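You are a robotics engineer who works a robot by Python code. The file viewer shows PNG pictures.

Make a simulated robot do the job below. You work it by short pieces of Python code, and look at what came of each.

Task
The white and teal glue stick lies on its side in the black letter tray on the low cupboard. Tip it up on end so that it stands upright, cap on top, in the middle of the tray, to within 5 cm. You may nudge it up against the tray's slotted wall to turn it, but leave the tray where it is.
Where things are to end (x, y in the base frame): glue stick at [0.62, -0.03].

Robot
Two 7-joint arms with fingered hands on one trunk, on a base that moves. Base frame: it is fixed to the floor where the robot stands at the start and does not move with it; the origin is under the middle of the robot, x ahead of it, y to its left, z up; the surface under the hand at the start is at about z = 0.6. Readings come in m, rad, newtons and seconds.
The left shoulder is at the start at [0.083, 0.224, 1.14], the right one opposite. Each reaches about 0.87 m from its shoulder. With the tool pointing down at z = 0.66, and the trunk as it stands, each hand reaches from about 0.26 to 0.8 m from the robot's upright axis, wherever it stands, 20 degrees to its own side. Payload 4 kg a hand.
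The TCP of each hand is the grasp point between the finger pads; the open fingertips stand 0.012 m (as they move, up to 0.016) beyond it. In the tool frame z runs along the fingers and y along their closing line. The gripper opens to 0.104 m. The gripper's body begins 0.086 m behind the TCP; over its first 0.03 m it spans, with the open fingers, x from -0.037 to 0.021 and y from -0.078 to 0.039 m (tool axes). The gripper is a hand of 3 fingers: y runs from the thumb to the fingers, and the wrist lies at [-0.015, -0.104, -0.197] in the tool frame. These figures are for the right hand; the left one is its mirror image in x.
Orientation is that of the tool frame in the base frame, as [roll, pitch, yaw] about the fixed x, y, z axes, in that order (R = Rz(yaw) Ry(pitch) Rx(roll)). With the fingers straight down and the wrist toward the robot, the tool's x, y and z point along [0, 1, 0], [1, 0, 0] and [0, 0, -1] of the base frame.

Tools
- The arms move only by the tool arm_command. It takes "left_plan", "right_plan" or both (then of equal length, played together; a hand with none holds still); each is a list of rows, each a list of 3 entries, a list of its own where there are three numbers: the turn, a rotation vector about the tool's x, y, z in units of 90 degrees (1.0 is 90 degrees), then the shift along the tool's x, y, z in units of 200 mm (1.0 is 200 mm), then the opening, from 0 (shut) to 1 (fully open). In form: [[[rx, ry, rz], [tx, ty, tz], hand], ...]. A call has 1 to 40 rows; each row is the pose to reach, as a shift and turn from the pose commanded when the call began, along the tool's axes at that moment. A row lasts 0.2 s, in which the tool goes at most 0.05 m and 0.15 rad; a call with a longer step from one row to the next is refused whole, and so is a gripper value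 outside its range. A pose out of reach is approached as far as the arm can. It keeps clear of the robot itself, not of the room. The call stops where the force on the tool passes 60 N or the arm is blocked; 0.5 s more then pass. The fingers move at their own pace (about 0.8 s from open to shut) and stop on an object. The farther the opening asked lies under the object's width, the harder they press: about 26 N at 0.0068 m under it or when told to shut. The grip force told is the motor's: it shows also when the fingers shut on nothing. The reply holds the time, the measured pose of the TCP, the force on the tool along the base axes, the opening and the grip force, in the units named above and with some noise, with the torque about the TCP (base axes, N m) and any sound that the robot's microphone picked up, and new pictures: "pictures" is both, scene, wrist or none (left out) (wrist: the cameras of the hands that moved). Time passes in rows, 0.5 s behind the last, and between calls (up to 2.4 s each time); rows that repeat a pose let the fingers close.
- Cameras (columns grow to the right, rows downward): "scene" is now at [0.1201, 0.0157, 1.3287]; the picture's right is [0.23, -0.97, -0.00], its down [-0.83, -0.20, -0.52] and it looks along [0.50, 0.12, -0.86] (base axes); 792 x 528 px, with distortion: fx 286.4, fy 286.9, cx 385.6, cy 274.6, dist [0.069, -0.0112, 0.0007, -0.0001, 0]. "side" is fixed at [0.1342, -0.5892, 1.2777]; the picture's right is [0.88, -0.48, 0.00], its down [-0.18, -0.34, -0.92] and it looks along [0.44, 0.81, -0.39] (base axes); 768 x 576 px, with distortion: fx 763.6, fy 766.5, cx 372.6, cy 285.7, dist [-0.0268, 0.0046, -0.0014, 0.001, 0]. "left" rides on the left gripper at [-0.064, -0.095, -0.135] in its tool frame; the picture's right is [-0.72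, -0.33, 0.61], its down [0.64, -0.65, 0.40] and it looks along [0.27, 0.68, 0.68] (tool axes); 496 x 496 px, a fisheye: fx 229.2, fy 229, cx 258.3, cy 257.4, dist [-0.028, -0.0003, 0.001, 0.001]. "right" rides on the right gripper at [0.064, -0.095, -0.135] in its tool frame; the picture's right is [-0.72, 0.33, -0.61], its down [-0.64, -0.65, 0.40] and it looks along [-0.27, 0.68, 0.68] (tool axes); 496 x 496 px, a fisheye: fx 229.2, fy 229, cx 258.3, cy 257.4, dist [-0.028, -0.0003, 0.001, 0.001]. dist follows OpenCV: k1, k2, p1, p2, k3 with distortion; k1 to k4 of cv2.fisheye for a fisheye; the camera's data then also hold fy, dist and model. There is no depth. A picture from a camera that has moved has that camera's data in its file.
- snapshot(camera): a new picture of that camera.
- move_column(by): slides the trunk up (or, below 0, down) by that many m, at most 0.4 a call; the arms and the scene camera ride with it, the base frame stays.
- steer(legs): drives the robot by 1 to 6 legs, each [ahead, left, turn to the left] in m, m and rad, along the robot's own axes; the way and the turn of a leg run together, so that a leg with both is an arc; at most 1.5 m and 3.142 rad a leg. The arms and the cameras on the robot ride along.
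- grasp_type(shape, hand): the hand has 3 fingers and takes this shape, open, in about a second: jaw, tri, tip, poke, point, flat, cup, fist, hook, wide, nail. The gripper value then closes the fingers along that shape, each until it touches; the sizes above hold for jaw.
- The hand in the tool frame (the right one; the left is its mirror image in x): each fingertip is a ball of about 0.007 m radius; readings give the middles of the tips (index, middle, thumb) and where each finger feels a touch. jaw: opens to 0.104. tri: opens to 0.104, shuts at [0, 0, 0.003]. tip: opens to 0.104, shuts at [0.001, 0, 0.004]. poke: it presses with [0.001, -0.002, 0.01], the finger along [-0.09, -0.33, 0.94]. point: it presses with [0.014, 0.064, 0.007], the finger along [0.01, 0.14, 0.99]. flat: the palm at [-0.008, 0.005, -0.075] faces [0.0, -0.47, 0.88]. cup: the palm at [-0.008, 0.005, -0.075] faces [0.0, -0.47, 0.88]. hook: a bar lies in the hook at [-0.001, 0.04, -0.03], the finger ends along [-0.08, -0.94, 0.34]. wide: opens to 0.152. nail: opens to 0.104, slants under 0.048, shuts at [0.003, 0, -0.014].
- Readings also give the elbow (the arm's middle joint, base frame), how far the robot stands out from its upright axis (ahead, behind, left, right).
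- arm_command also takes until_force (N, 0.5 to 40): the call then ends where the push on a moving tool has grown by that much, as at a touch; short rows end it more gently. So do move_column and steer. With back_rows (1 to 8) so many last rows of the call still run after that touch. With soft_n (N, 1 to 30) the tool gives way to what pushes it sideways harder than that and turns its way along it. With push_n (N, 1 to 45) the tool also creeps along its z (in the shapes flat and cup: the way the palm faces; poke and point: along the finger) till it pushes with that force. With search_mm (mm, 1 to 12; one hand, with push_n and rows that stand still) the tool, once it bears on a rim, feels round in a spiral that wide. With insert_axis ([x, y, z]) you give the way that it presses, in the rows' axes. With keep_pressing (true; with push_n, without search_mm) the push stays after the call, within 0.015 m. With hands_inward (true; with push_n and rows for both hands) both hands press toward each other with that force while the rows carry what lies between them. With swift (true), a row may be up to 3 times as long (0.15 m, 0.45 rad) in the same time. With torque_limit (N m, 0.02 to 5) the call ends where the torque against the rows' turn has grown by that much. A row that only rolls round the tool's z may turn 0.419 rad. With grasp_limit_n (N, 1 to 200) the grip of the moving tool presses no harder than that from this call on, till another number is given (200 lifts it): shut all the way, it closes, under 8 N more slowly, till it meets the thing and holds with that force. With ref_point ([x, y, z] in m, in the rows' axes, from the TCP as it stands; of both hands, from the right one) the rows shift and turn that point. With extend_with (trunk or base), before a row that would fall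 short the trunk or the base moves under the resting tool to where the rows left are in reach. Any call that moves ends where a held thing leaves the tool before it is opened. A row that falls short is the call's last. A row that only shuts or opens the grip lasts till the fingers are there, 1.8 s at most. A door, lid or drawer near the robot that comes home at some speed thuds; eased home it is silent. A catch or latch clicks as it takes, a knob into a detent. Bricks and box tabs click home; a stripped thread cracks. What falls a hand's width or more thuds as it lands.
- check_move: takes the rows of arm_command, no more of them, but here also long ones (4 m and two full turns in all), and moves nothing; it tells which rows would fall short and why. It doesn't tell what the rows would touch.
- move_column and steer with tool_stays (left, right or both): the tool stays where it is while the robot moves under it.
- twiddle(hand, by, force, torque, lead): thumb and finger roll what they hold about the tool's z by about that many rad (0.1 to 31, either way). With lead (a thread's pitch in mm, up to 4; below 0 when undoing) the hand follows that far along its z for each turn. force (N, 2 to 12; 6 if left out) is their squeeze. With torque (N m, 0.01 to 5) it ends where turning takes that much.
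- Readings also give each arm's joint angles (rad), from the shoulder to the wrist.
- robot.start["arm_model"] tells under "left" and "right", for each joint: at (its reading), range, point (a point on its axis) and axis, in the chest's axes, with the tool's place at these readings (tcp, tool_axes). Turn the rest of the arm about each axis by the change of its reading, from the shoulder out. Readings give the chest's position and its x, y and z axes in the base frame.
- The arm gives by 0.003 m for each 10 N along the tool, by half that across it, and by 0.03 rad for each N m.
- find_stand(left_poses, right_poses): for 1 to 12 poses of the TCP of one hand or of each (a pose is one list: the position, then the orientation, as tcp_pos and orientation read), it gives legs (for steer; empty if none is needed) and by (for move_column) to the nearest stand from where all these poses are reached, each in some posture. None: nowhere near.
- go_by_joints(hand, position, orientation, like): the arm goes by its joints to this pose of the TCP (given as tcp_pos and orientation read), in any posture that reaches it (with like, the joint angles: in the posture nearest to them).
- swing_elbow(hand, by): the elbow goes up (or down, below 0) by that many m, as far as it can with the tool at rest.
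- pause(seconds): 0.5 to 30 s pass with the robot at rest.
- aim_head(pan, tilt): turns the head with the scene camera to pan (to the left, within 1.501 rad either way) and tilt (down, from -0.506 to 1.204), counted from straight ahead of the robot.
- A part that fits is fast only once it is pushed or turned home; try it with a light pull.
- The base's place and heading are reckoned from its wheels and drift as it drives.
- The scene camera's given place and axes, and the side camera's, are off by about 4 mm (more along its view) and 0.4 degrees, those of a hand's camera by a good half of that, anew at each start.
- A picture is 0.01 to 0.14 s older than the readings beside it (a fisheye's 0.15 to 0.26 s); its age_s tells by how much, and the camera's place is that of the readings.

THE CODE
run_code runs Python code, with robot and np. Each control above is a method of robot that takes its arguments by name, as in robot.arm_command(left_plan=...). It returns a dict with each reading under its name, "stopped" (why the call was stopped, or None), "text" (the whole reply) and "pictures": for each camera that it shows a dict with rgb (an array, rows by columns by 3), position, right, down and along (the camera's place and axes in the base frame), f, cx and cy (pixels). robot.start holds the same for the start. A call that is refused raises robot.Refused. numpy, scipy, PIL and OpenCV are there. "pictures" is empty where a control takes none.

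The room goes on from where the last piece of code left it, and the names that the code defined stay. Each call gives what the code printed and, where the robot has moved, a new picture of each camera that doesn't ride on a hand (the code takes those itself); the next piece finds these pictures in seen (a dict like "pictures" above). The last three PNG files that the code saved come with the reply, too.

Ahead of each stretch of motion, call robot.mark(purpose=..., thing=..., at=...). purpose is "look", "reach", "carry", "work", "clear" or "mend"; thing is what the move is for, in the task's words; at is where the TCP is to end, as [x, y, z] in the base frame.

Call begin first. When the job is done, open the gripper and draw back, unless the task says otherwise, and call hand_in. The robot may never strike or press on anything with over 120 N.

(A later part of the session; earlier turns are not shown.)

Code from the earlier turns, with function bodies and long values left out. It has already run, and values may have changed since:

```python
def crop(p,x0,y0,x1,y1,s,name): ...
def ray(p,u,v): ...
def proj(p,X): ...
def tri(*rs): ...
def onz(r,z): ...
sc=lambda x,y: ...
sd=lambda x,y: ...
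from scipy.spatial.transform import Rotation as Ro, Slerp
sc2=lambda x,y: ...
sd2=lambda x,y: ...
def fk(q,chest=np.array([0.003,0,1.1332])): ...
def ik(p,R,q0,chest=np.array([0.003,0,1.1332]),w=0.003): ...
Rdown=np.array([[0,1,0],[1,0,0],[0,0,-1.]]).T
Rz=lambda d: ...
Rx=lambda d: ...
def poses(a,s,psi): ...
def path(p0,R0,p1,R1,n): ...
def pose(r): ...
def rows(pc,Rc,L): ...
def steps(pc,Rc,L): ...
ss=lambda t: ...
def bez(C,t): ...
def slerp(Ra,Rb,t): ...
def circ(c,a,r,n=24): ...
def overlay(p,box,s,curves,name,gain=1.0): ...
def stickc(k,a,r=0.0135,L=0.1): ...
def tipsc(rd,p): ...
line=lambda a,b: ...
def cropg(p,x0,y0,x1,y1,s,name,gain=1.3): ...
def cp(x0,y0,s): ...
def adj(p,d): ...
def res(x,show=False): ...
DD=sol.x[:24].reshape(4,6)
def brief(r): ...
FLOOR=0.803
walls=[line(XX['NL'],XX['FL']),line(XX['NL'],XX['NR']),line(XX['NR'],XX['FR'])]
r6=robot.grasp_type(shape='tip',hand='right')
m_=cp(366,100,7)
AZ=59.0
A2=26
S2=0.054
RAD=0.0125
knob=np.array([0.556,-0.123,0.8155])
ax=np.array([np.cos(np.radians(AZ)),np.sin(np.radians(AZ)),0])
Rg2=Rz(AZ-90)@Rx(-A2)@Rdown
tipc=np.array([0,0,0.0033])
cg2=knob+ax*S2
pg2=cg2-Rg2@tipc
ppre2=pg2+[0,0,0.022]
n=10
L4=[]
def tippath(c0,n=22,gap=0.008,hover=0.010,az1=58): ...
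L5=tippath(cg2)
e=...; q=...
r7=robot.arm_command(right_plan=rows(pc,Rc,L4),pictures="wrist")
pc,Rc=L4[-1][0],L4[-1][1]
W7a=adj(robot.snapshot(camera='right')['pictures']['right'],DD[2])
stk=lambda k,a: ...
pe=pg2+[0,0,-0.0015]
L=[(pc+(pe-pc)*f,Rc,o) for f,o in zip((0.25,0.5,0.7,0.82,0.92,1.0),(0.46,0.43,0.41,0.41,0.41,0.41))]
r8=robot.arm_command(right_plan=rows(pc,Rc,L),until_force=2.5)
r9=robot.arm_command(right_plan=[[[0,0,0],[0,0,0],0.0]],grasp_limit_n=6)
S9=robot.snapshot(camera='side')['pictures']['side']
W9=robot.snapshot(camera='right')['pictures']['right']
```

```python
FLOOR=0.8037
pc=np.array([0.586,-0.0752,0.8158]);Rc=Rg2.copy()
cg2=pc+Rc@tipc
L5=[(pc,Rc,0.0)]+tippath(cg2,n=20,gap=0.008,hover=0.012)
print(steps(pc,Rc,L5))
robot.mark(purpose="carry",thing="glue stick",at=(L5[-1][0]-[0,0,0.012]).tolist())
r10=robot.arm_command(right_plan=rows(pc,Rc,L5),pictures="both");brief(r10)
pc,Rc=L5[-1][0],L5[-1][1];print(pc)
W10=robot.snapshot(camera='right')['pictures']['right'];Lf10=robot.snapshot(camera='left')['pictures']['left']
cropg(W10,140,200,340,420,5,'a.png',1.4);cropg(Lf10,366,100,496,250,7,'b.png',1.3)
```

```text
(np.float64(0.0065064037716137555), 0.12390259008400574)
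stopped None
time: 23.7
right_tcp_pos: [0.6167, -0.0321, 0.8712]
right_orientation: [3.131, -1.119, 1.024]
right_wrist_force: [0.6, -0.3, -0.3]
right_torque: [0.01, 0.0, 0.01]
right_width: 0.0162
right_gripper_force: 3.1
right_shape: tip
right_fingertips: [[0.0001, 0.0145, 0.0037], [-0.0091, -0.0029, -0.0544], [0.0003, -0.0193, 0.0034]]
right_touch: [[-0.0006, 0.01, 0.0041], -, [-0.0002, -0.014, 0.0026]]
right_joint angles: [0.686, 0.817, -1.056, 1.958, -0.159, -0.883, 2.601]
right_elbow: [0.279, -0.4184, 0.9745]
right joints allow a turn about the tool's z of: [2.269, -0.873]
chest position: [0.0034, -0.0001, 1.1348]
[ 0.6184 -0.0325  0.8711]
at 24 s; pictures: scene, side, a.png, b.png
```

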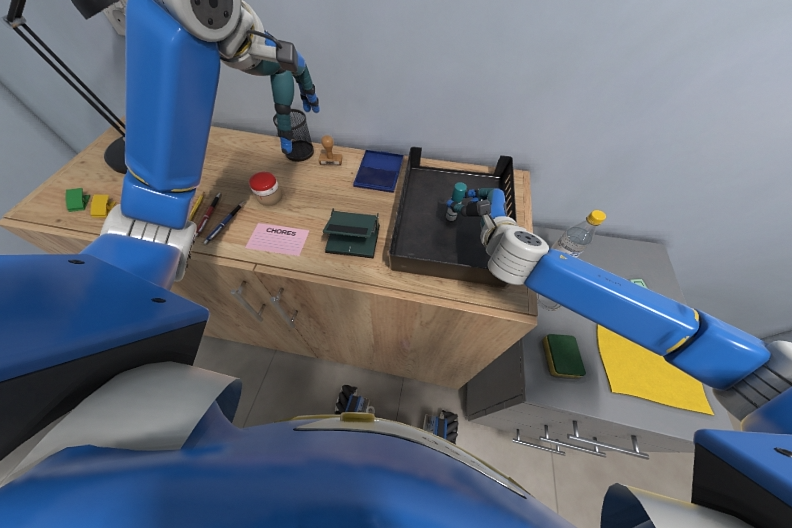

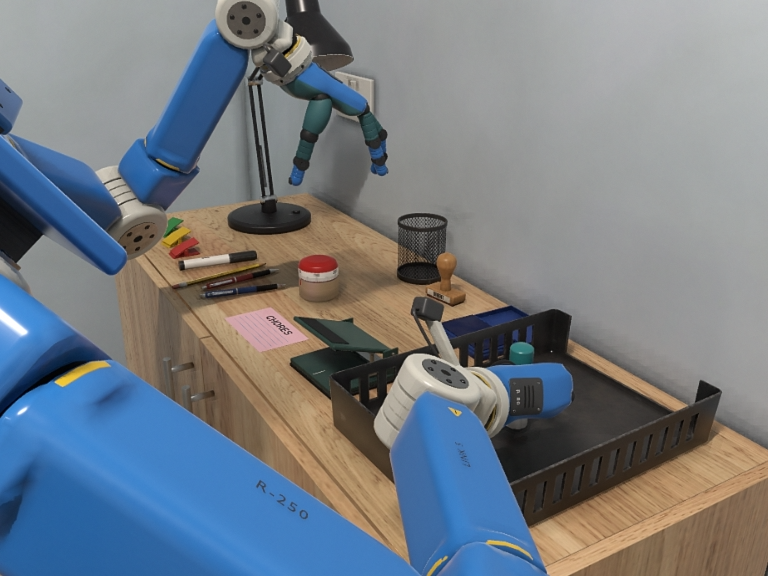

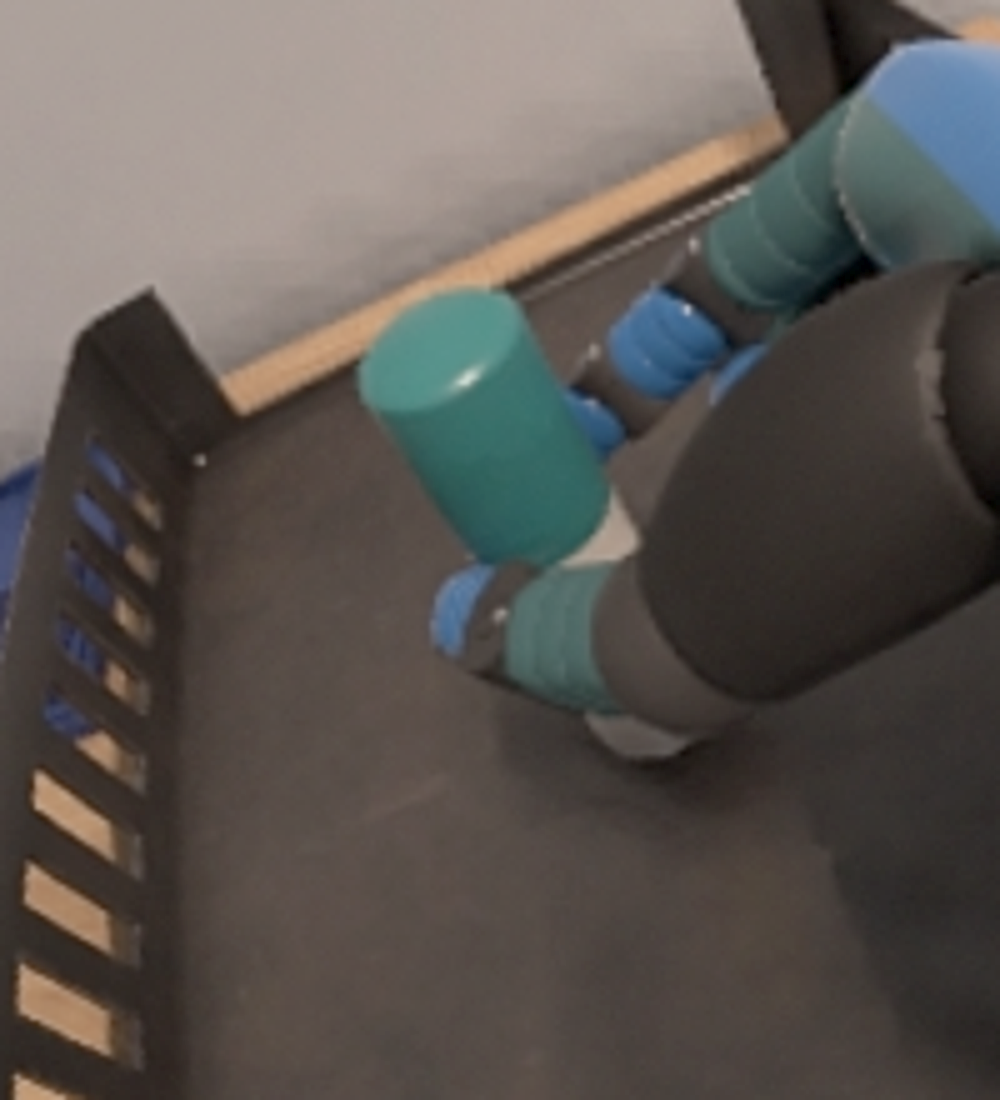

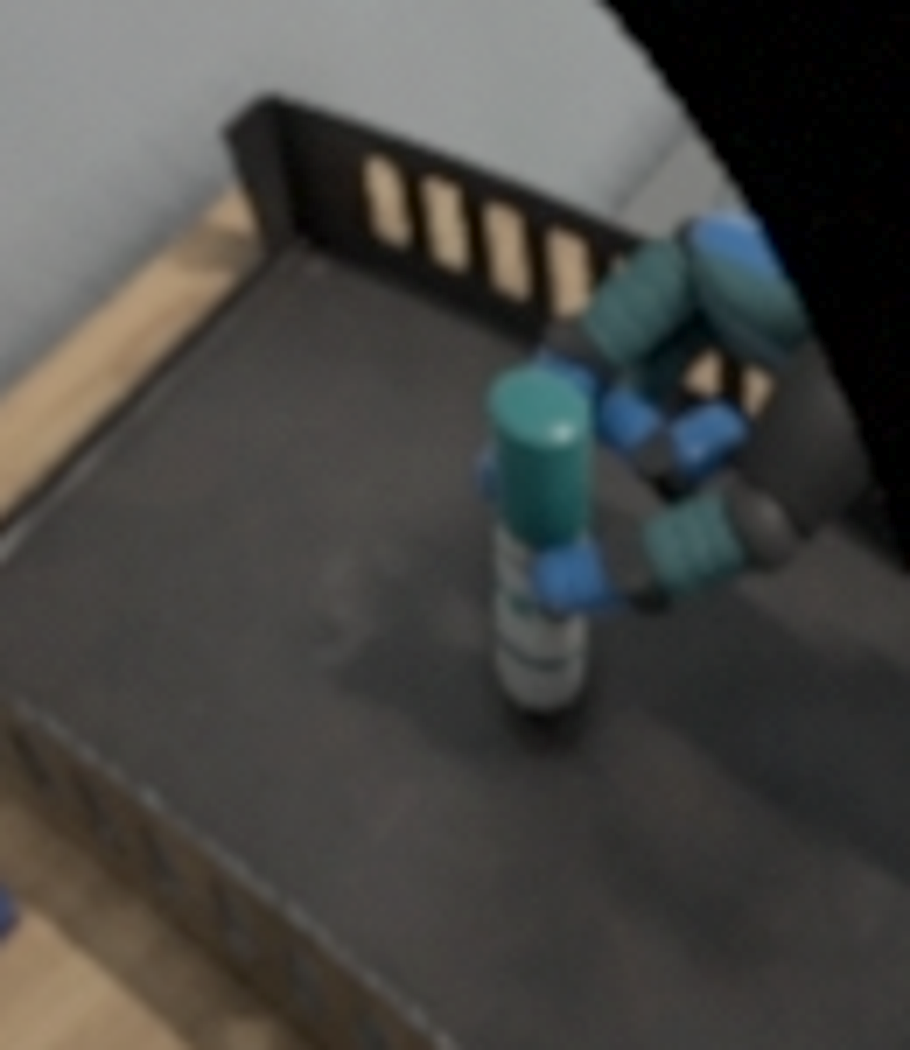

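```python
S10a=adj(seen['side'],DD[1]);C10a=adj(seen['scene'],DD[0]);W10a=adj(W10,DD[2]);Lf10a=adj(Lf10,DD[3])
n_=cp(140,200,5)
top=tri(ray(W10a,*n_(440,350)),ray(Lf10a,*m_(538,405)),ray(S10a,521.5,348.5));print(top)
top=top[0];z_=np.array([0,0,1.])
cur=[(circ(top-z_*d,z_,RAD),(255,255,0)) for d in (0,0.037,0.078,0.096)]
overlay(S10a,(480,330,570,445),9,cur,'a.png',1.4)
overlay(Lf10a,(420,140,470,215),14,cur,'b.png',1.3)
overlay(W10a,(190,240,300,370),8,cur,'c.png',1.4)
```

```text
(array([ 0.6154, -0.0333,  0.9069]), [0.0022, 0.0016, 0.002])
at 24 s; pictures: a.png, b.png, c.png
```

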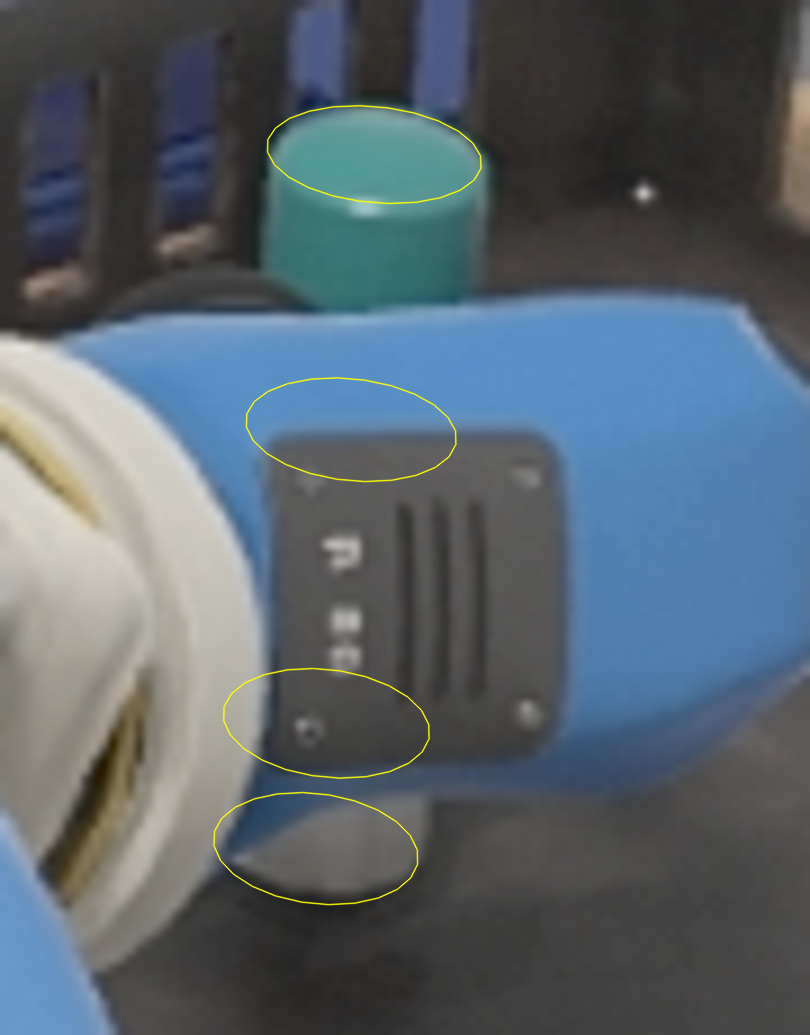

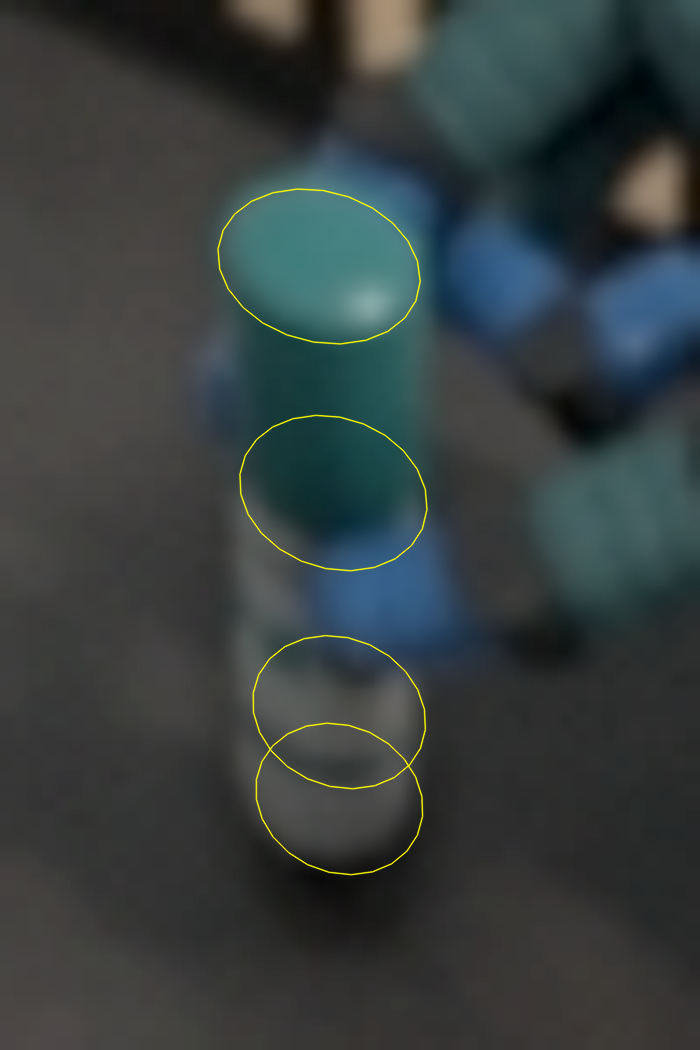

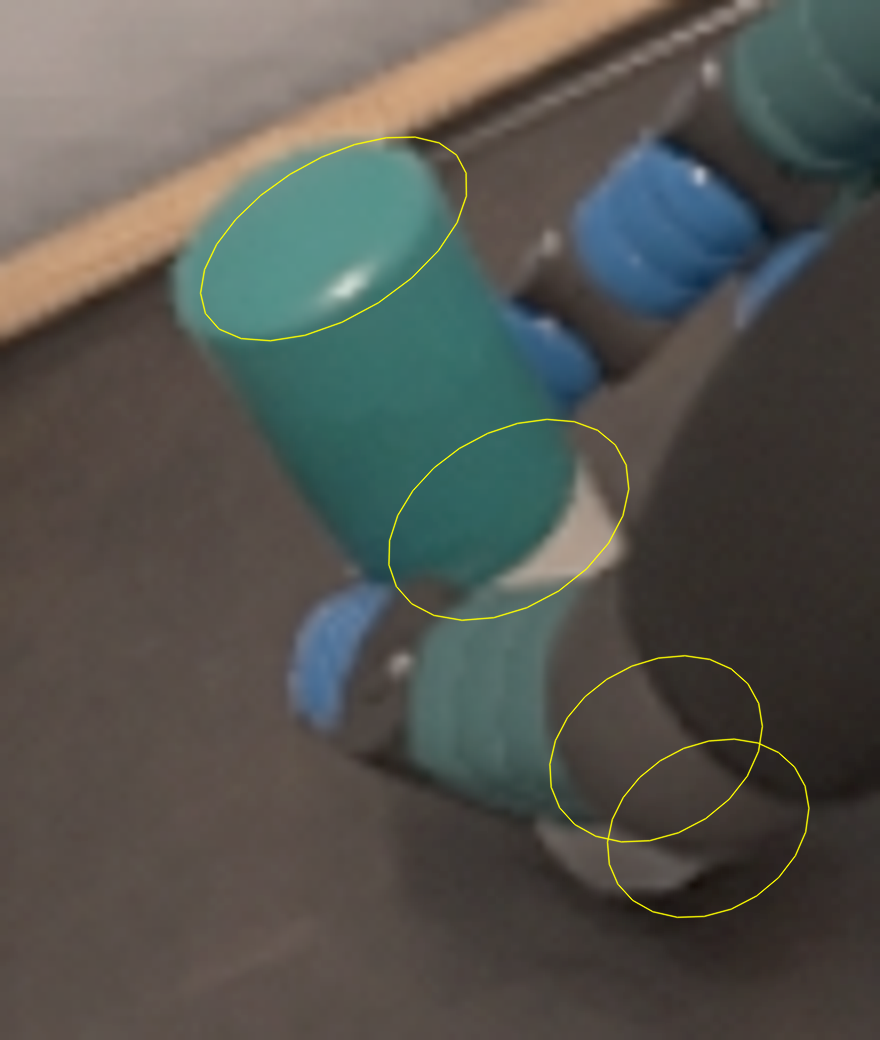

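```python
o_=cp(190,240,8);p_=cp(420,140,14);q_=cp(480,330,9)
T=tri(ray(W10a,*o_(312,238)),ray(Lf10a,*p_(325,252)),ray(S10a,*q_(377,160)))
B=tri(ray(W10a,*o_(636,800)),ray(Lf10a,*p_(326,785)),ray(S10a,*q_(326,838)))
print(T,B);d=T[0]-B[0];print(np.linalg.norm(d),np.degrees(d/np.linalg.norm(d)))
print(tri(ray(W10a,*o_(465,495)),ray(Lf10a,*p_(328,470))))
cropg(seen['scene'],430,170,500,240,12,'a.png',1.4)
cropg(seen['side'],340,330,620,560,4,'b.png',1.4)
q=np.array(r10['right_joint angles']);pp,RR,pts,axs=fk(q,np.array(r10['chest position']));print(pp,pts[5],axs[5],pts[3])
```

```text
(array([ 0.6149, -0.0335,  0.9075]), [0.0016, 0.0011, 0.0012]) (array([ 0.6182, -0.0303,  0.8131]), [0.0043, 0.0022, 0.0029])
0.09451185110873654 [-2.0006 -1.9399 57.228 ]
(array([ 0.6146, -0.0313,  0.8753]), [0.0002, 0.0002])
[ 0.6163 -0.0329  0.8753] [ 0.4297 -0.1338  0.9463] [ 0.3907 -0.1323  0.911 ] [ 0.2799 -0.4168  0.9747]
at 24 s; pictures: a.png, b.png
```

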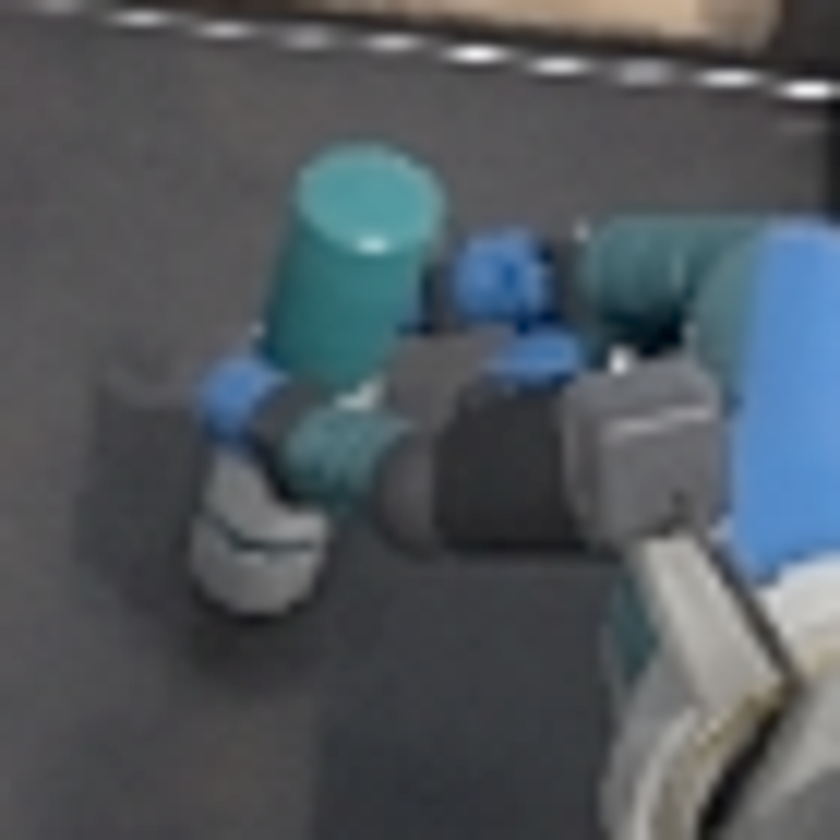

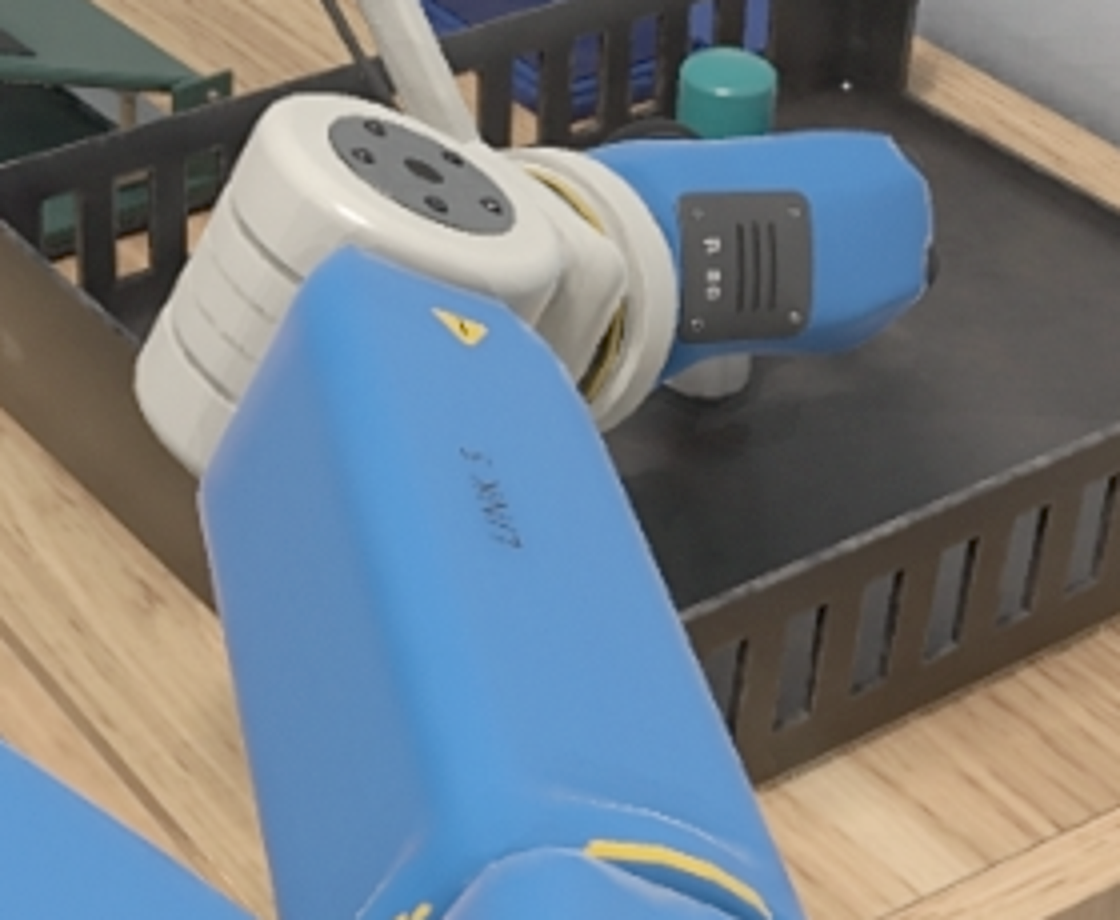

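```python
dv=d/np.linalg.norm(d);rv=np.cross(dv,z_)*0.9
Rn=Ro.from_rotvec(rv).as_matrix()@Rc
L6=[]
for i,dz in enumerate((0.002,0.0045,0.0065,0.008,0.0092,0.0104,0.0116,0.0128,0.014)):
    f=min(1,(i+1)/3)
    L6.append((pc+np.array([0.003*f,0.002*f,-dz]),slerp(Rc,Rn,f),0.0))
robot.mark(purpose="carry",thing="glue stick",at=(pc+[0.003,0.002,-0.011]).tolist())
r11=robot.arm_command(right_plan=rows(pc,Rc,L6),until_force=1.5,pictures="both");brief(r11)
W11=robot.snapshot(camera='right')['pictures']['right'];Lf11=robot.snapshot(camera='left')['pictures']['left'];S11=robot.snapshot(camera='side')['pictures']['side'];C11=robot.snapshot(camera='scene')['pictures']['scene']
b0=np.array([0.619,-0.031,0.8025]);cur=[(circ(b0+z_*d_,z_,RAD),(255,255,0)) for d_ in (0,0.018,0.059,0.096)]
overlay(adj(S11,DD[1]),(480,330,570,445),9,cur,'a.png',1.4)
overlay(adj(Lf11,DD[3]),(420,140,470,215),14,cur,'b.png',1.3)
overlay(adj(C11,DD[0]),(430,170,500,240),12,cur,'c.png',1.4)
```

```text
stopped stopped in row 7 (right hand): the force on the tool changed by as much as was asked; the commanded pose now lies on the row's line, as far along as the tool got
time: 25.7
right_tcp_pos: [0.6193, -0.0308, 0.8618]
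right_orientation: [-3.115, -1.072, 0.992]
right_wrist_force: [0.1, 0.6, -0.7]
right_torque: [-0.01, 0.02, -0.01]
right_width: 0.0153
right_gripper_force: 2.7
right_shape: tip
right_fingertips: [[-0.0003, 0.0149, 0.0049], [-0.0095, -0.0035, -0.0533], [0.0001, -0.0205, 0.0041]]
right_touch: [[0.0005, 0.0107, 0.0043], -, [-0.0004, -0.0142, 0.003]]
right_joint angles: [0.71, 0.808, -1.07, 1.937, -0.096, -0.899, 2.56]
right_elbow: [0.2815, -0.4133, 0.9805]
right joints allow a turn about the tool's z of: [2.269, -0.873]
chest position: [0.0033, -0.0, 1.1348]
stopped in row 7 (right hand): the force on the tool changed by as much as was asked; the commanded pose now lies on the row's line, as far along as the tool got
at 26 s; pictures: scene, side, a.png, b.png, c.png
```

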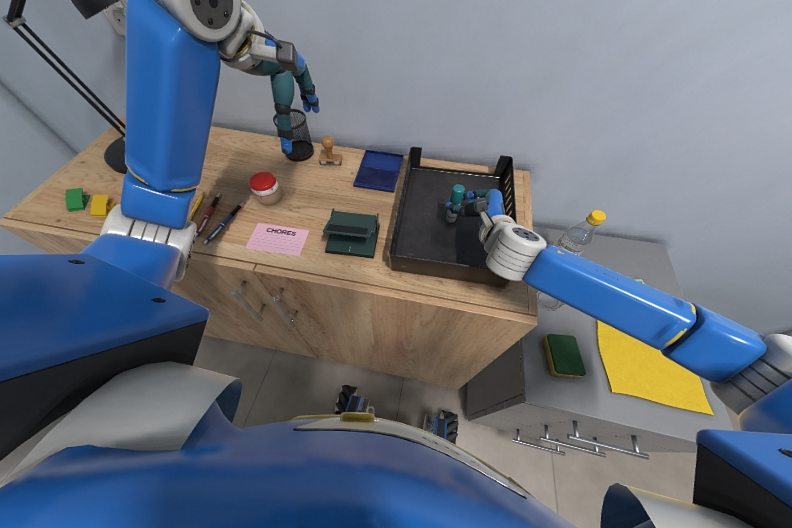

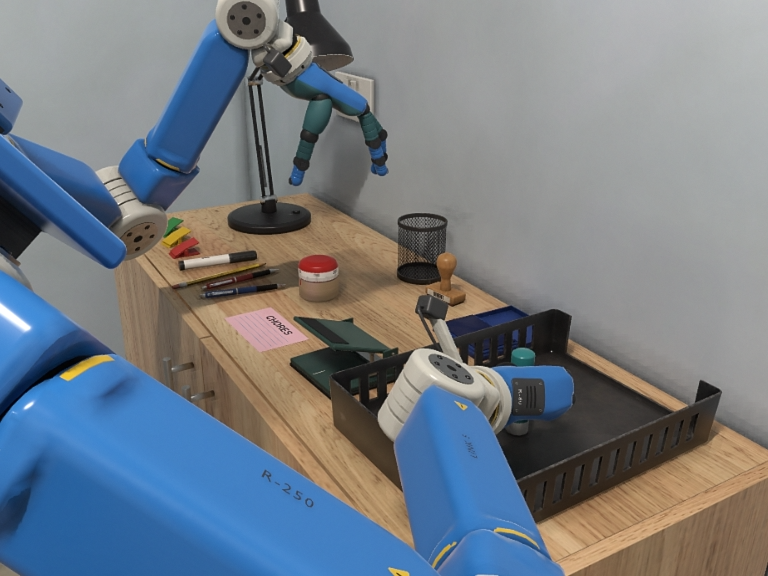

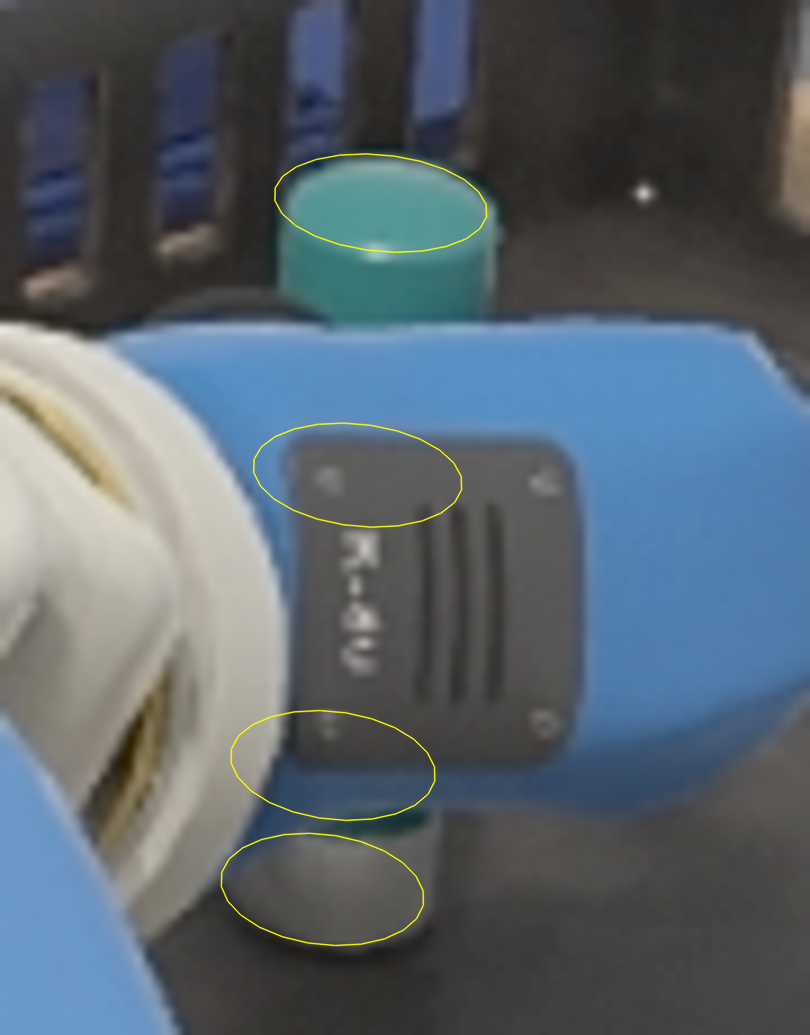

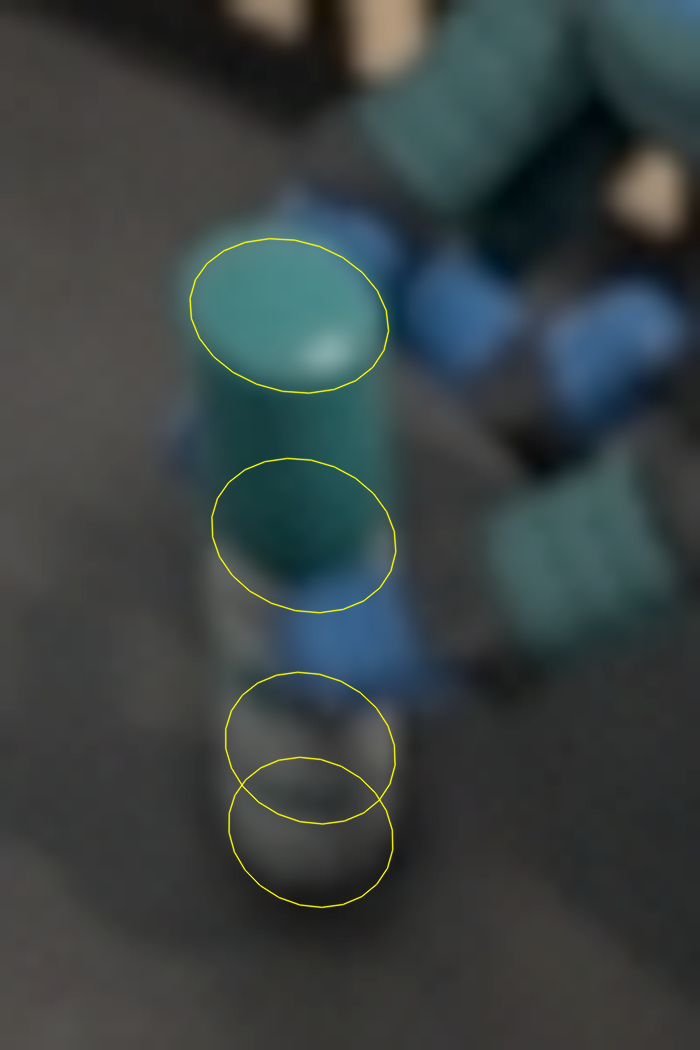

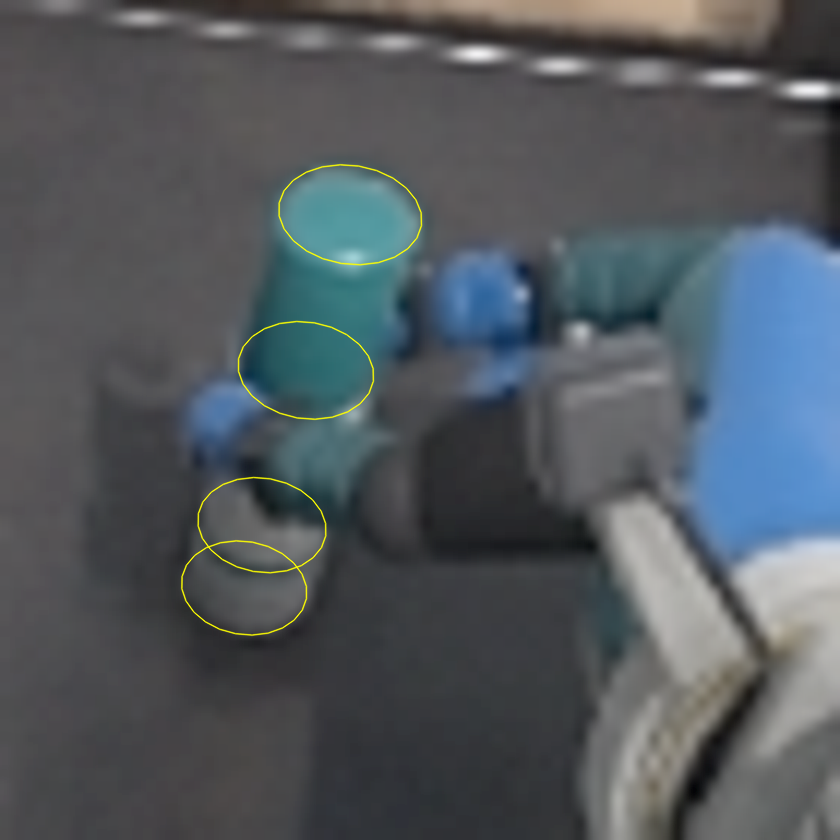

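```python
pc,Rc=pose(r11)
zt=Rc[:,2]
pend=pc-0.10*zt+[0,-0.01,0.07]
L7=[(pc,Rc,0.28),(pc,Rc,0.42),(pc,Rc,0.56)]
n=9
for i in range(1,n+1):
    t=ss(i/n)
    L7.append((bez([pc,pc-0.07*zt,pend-[0,0,0.03],pend],t),Rc,min(1,0.6+0.08*i)))
ck=robot.check_move(right_plan=rows(pc,Rc,L7))['text'];print(ck,steps(pc,Rc,L7),pend)
if ck.startswith('every row'):
    robot.mark(purpose="clear",thing="glue stick",at=pend.tolist())
    r12=robot.arm_command(right_plan=rows(pc,Rc,L7));brief(r12)
```

```text
every row is in reach
right fingertips at the last pose, as now bent (base frame): [[0.589, -0.12, 0.977], [0.545, -0.158, 0.997], [0.559, -0.102, 0.977]] (np.float64(0.02841589898978268), 0.0) [ 0.5735 -0.1157  0.9796]
stopped None
time: 29.8
right_tcp_pos: [0.5742, -0.1159, 0.9795]
right_orientation: [-3.115, -1.072, 0.992]
right_wrist_force: [0.1, 0.1, 0.1]
right_torque: [0.0, 0.01, -0.04]
right_width: 0.0946
right_gripper_force: 0.1
right_shape: tip
right_fingertips: [[0.0012, 0.0543, 0.0048], [-0.0093, -0.0036, -0.0469], [-0.0002, -0.0593, 0.0013]]
right_joint angles: [0.745, 1.241, -0.918, 2.307, 0.223, -0.918, 2.546]
right_elbow: [0.239, -0.501, 1.0801]
right joints allow a turn about the tool's z of: [1.571, -6.283]
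chest position: [0.003, -0.0004, 1.1337]
at 30 s; pictures: scene, side
```

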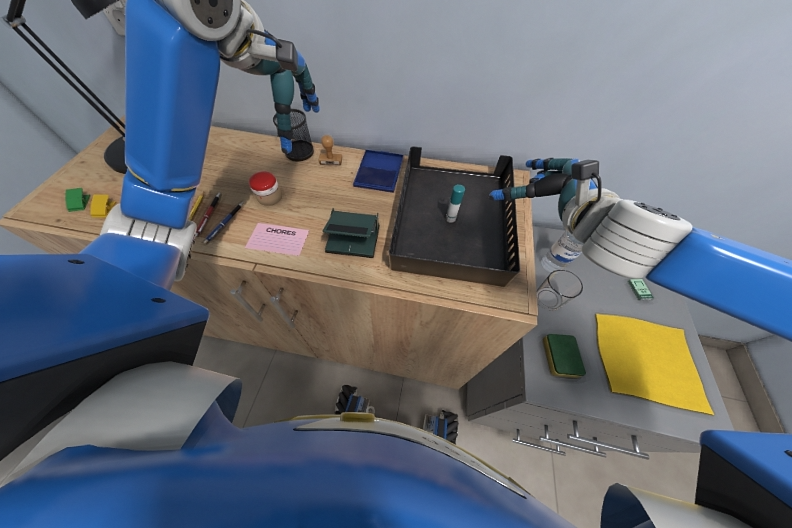

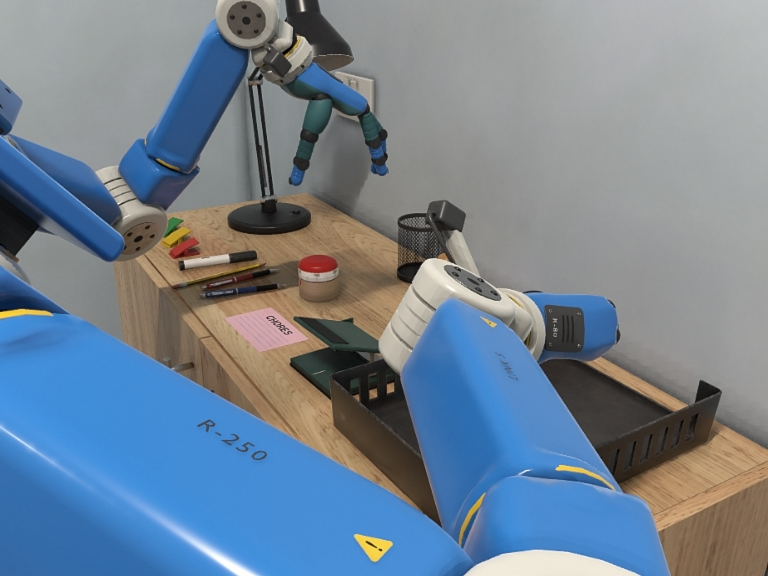

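```python
C13=adj(robot.snapshot(camera='scene')['pictures']['scene'],DD[0]);Lf13=adj(robot.snapshot(camera='left')['pictures']['left'],DD[3])
overlay(C13,(380,135,540,295),6,cur+walls,'a.png',1.3)
overlay(Lf13,(366,100,496,250),7,cur,'b.png',1.3)
```

```text
at 32 s; pictures: a.png, b.png
```

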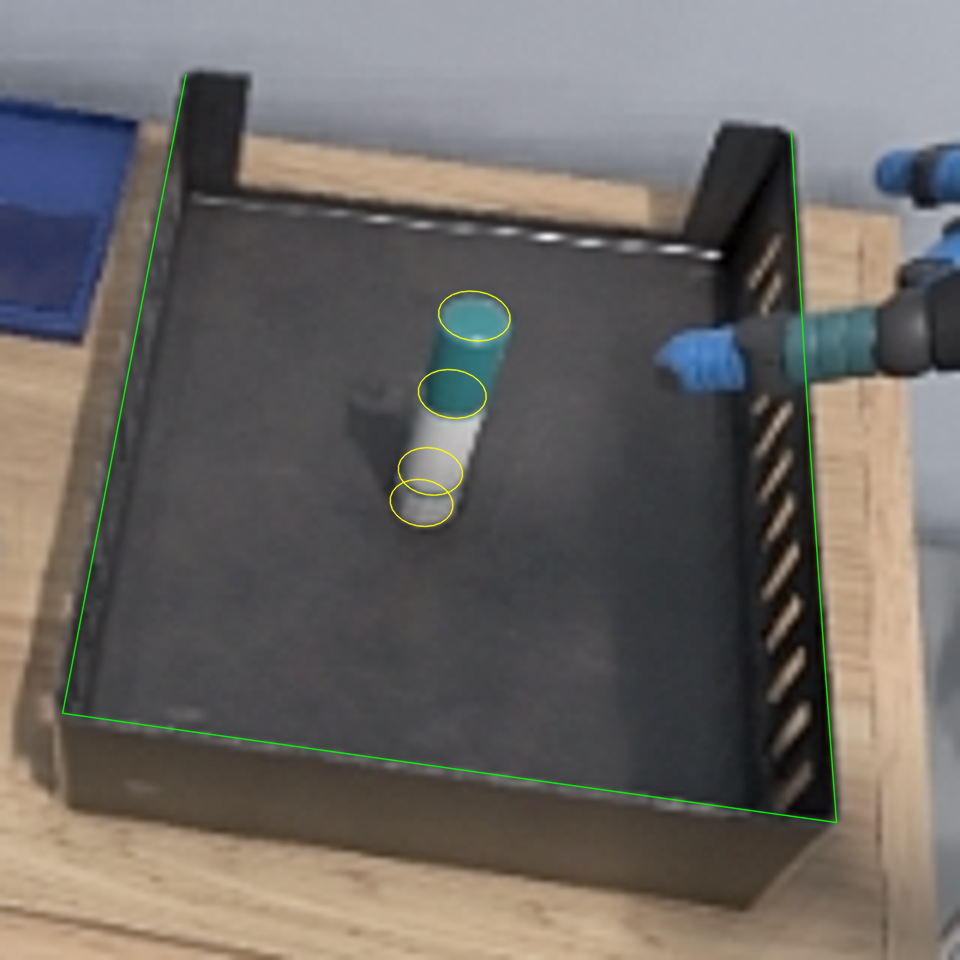

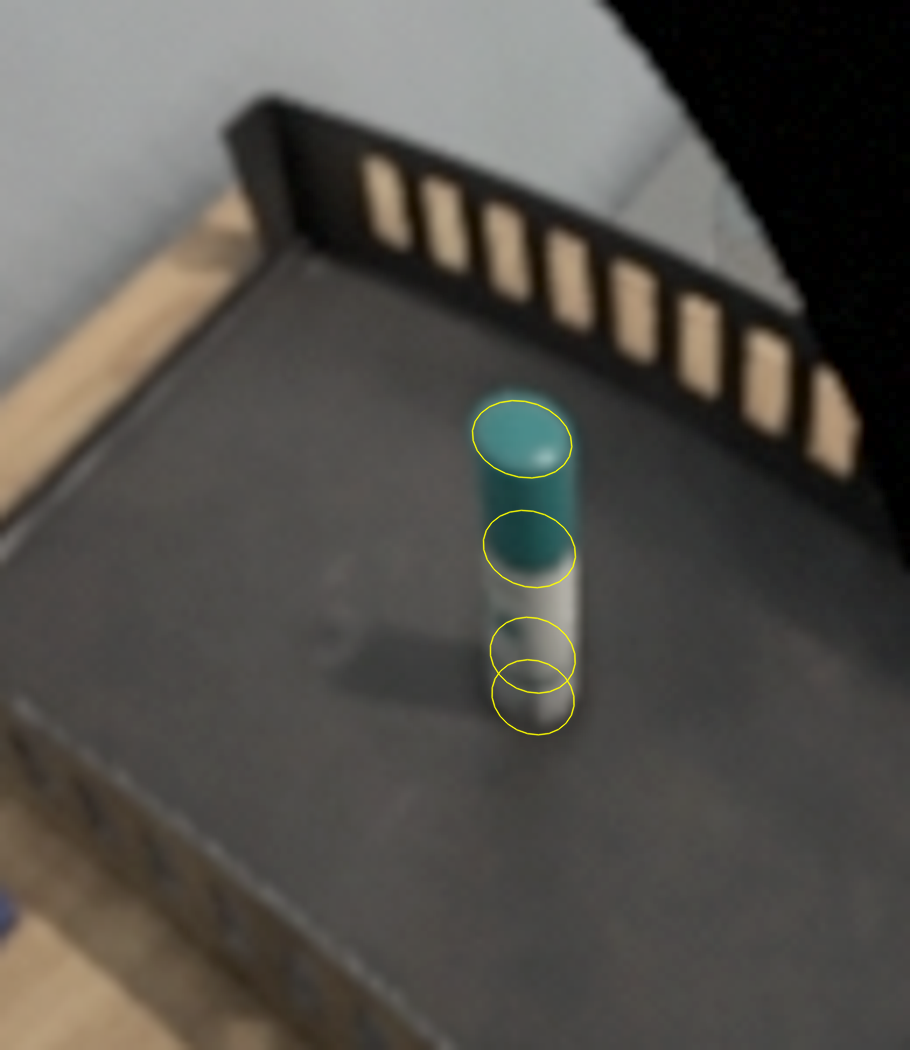

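Request:
hand_in()

```text
Handed in.
```

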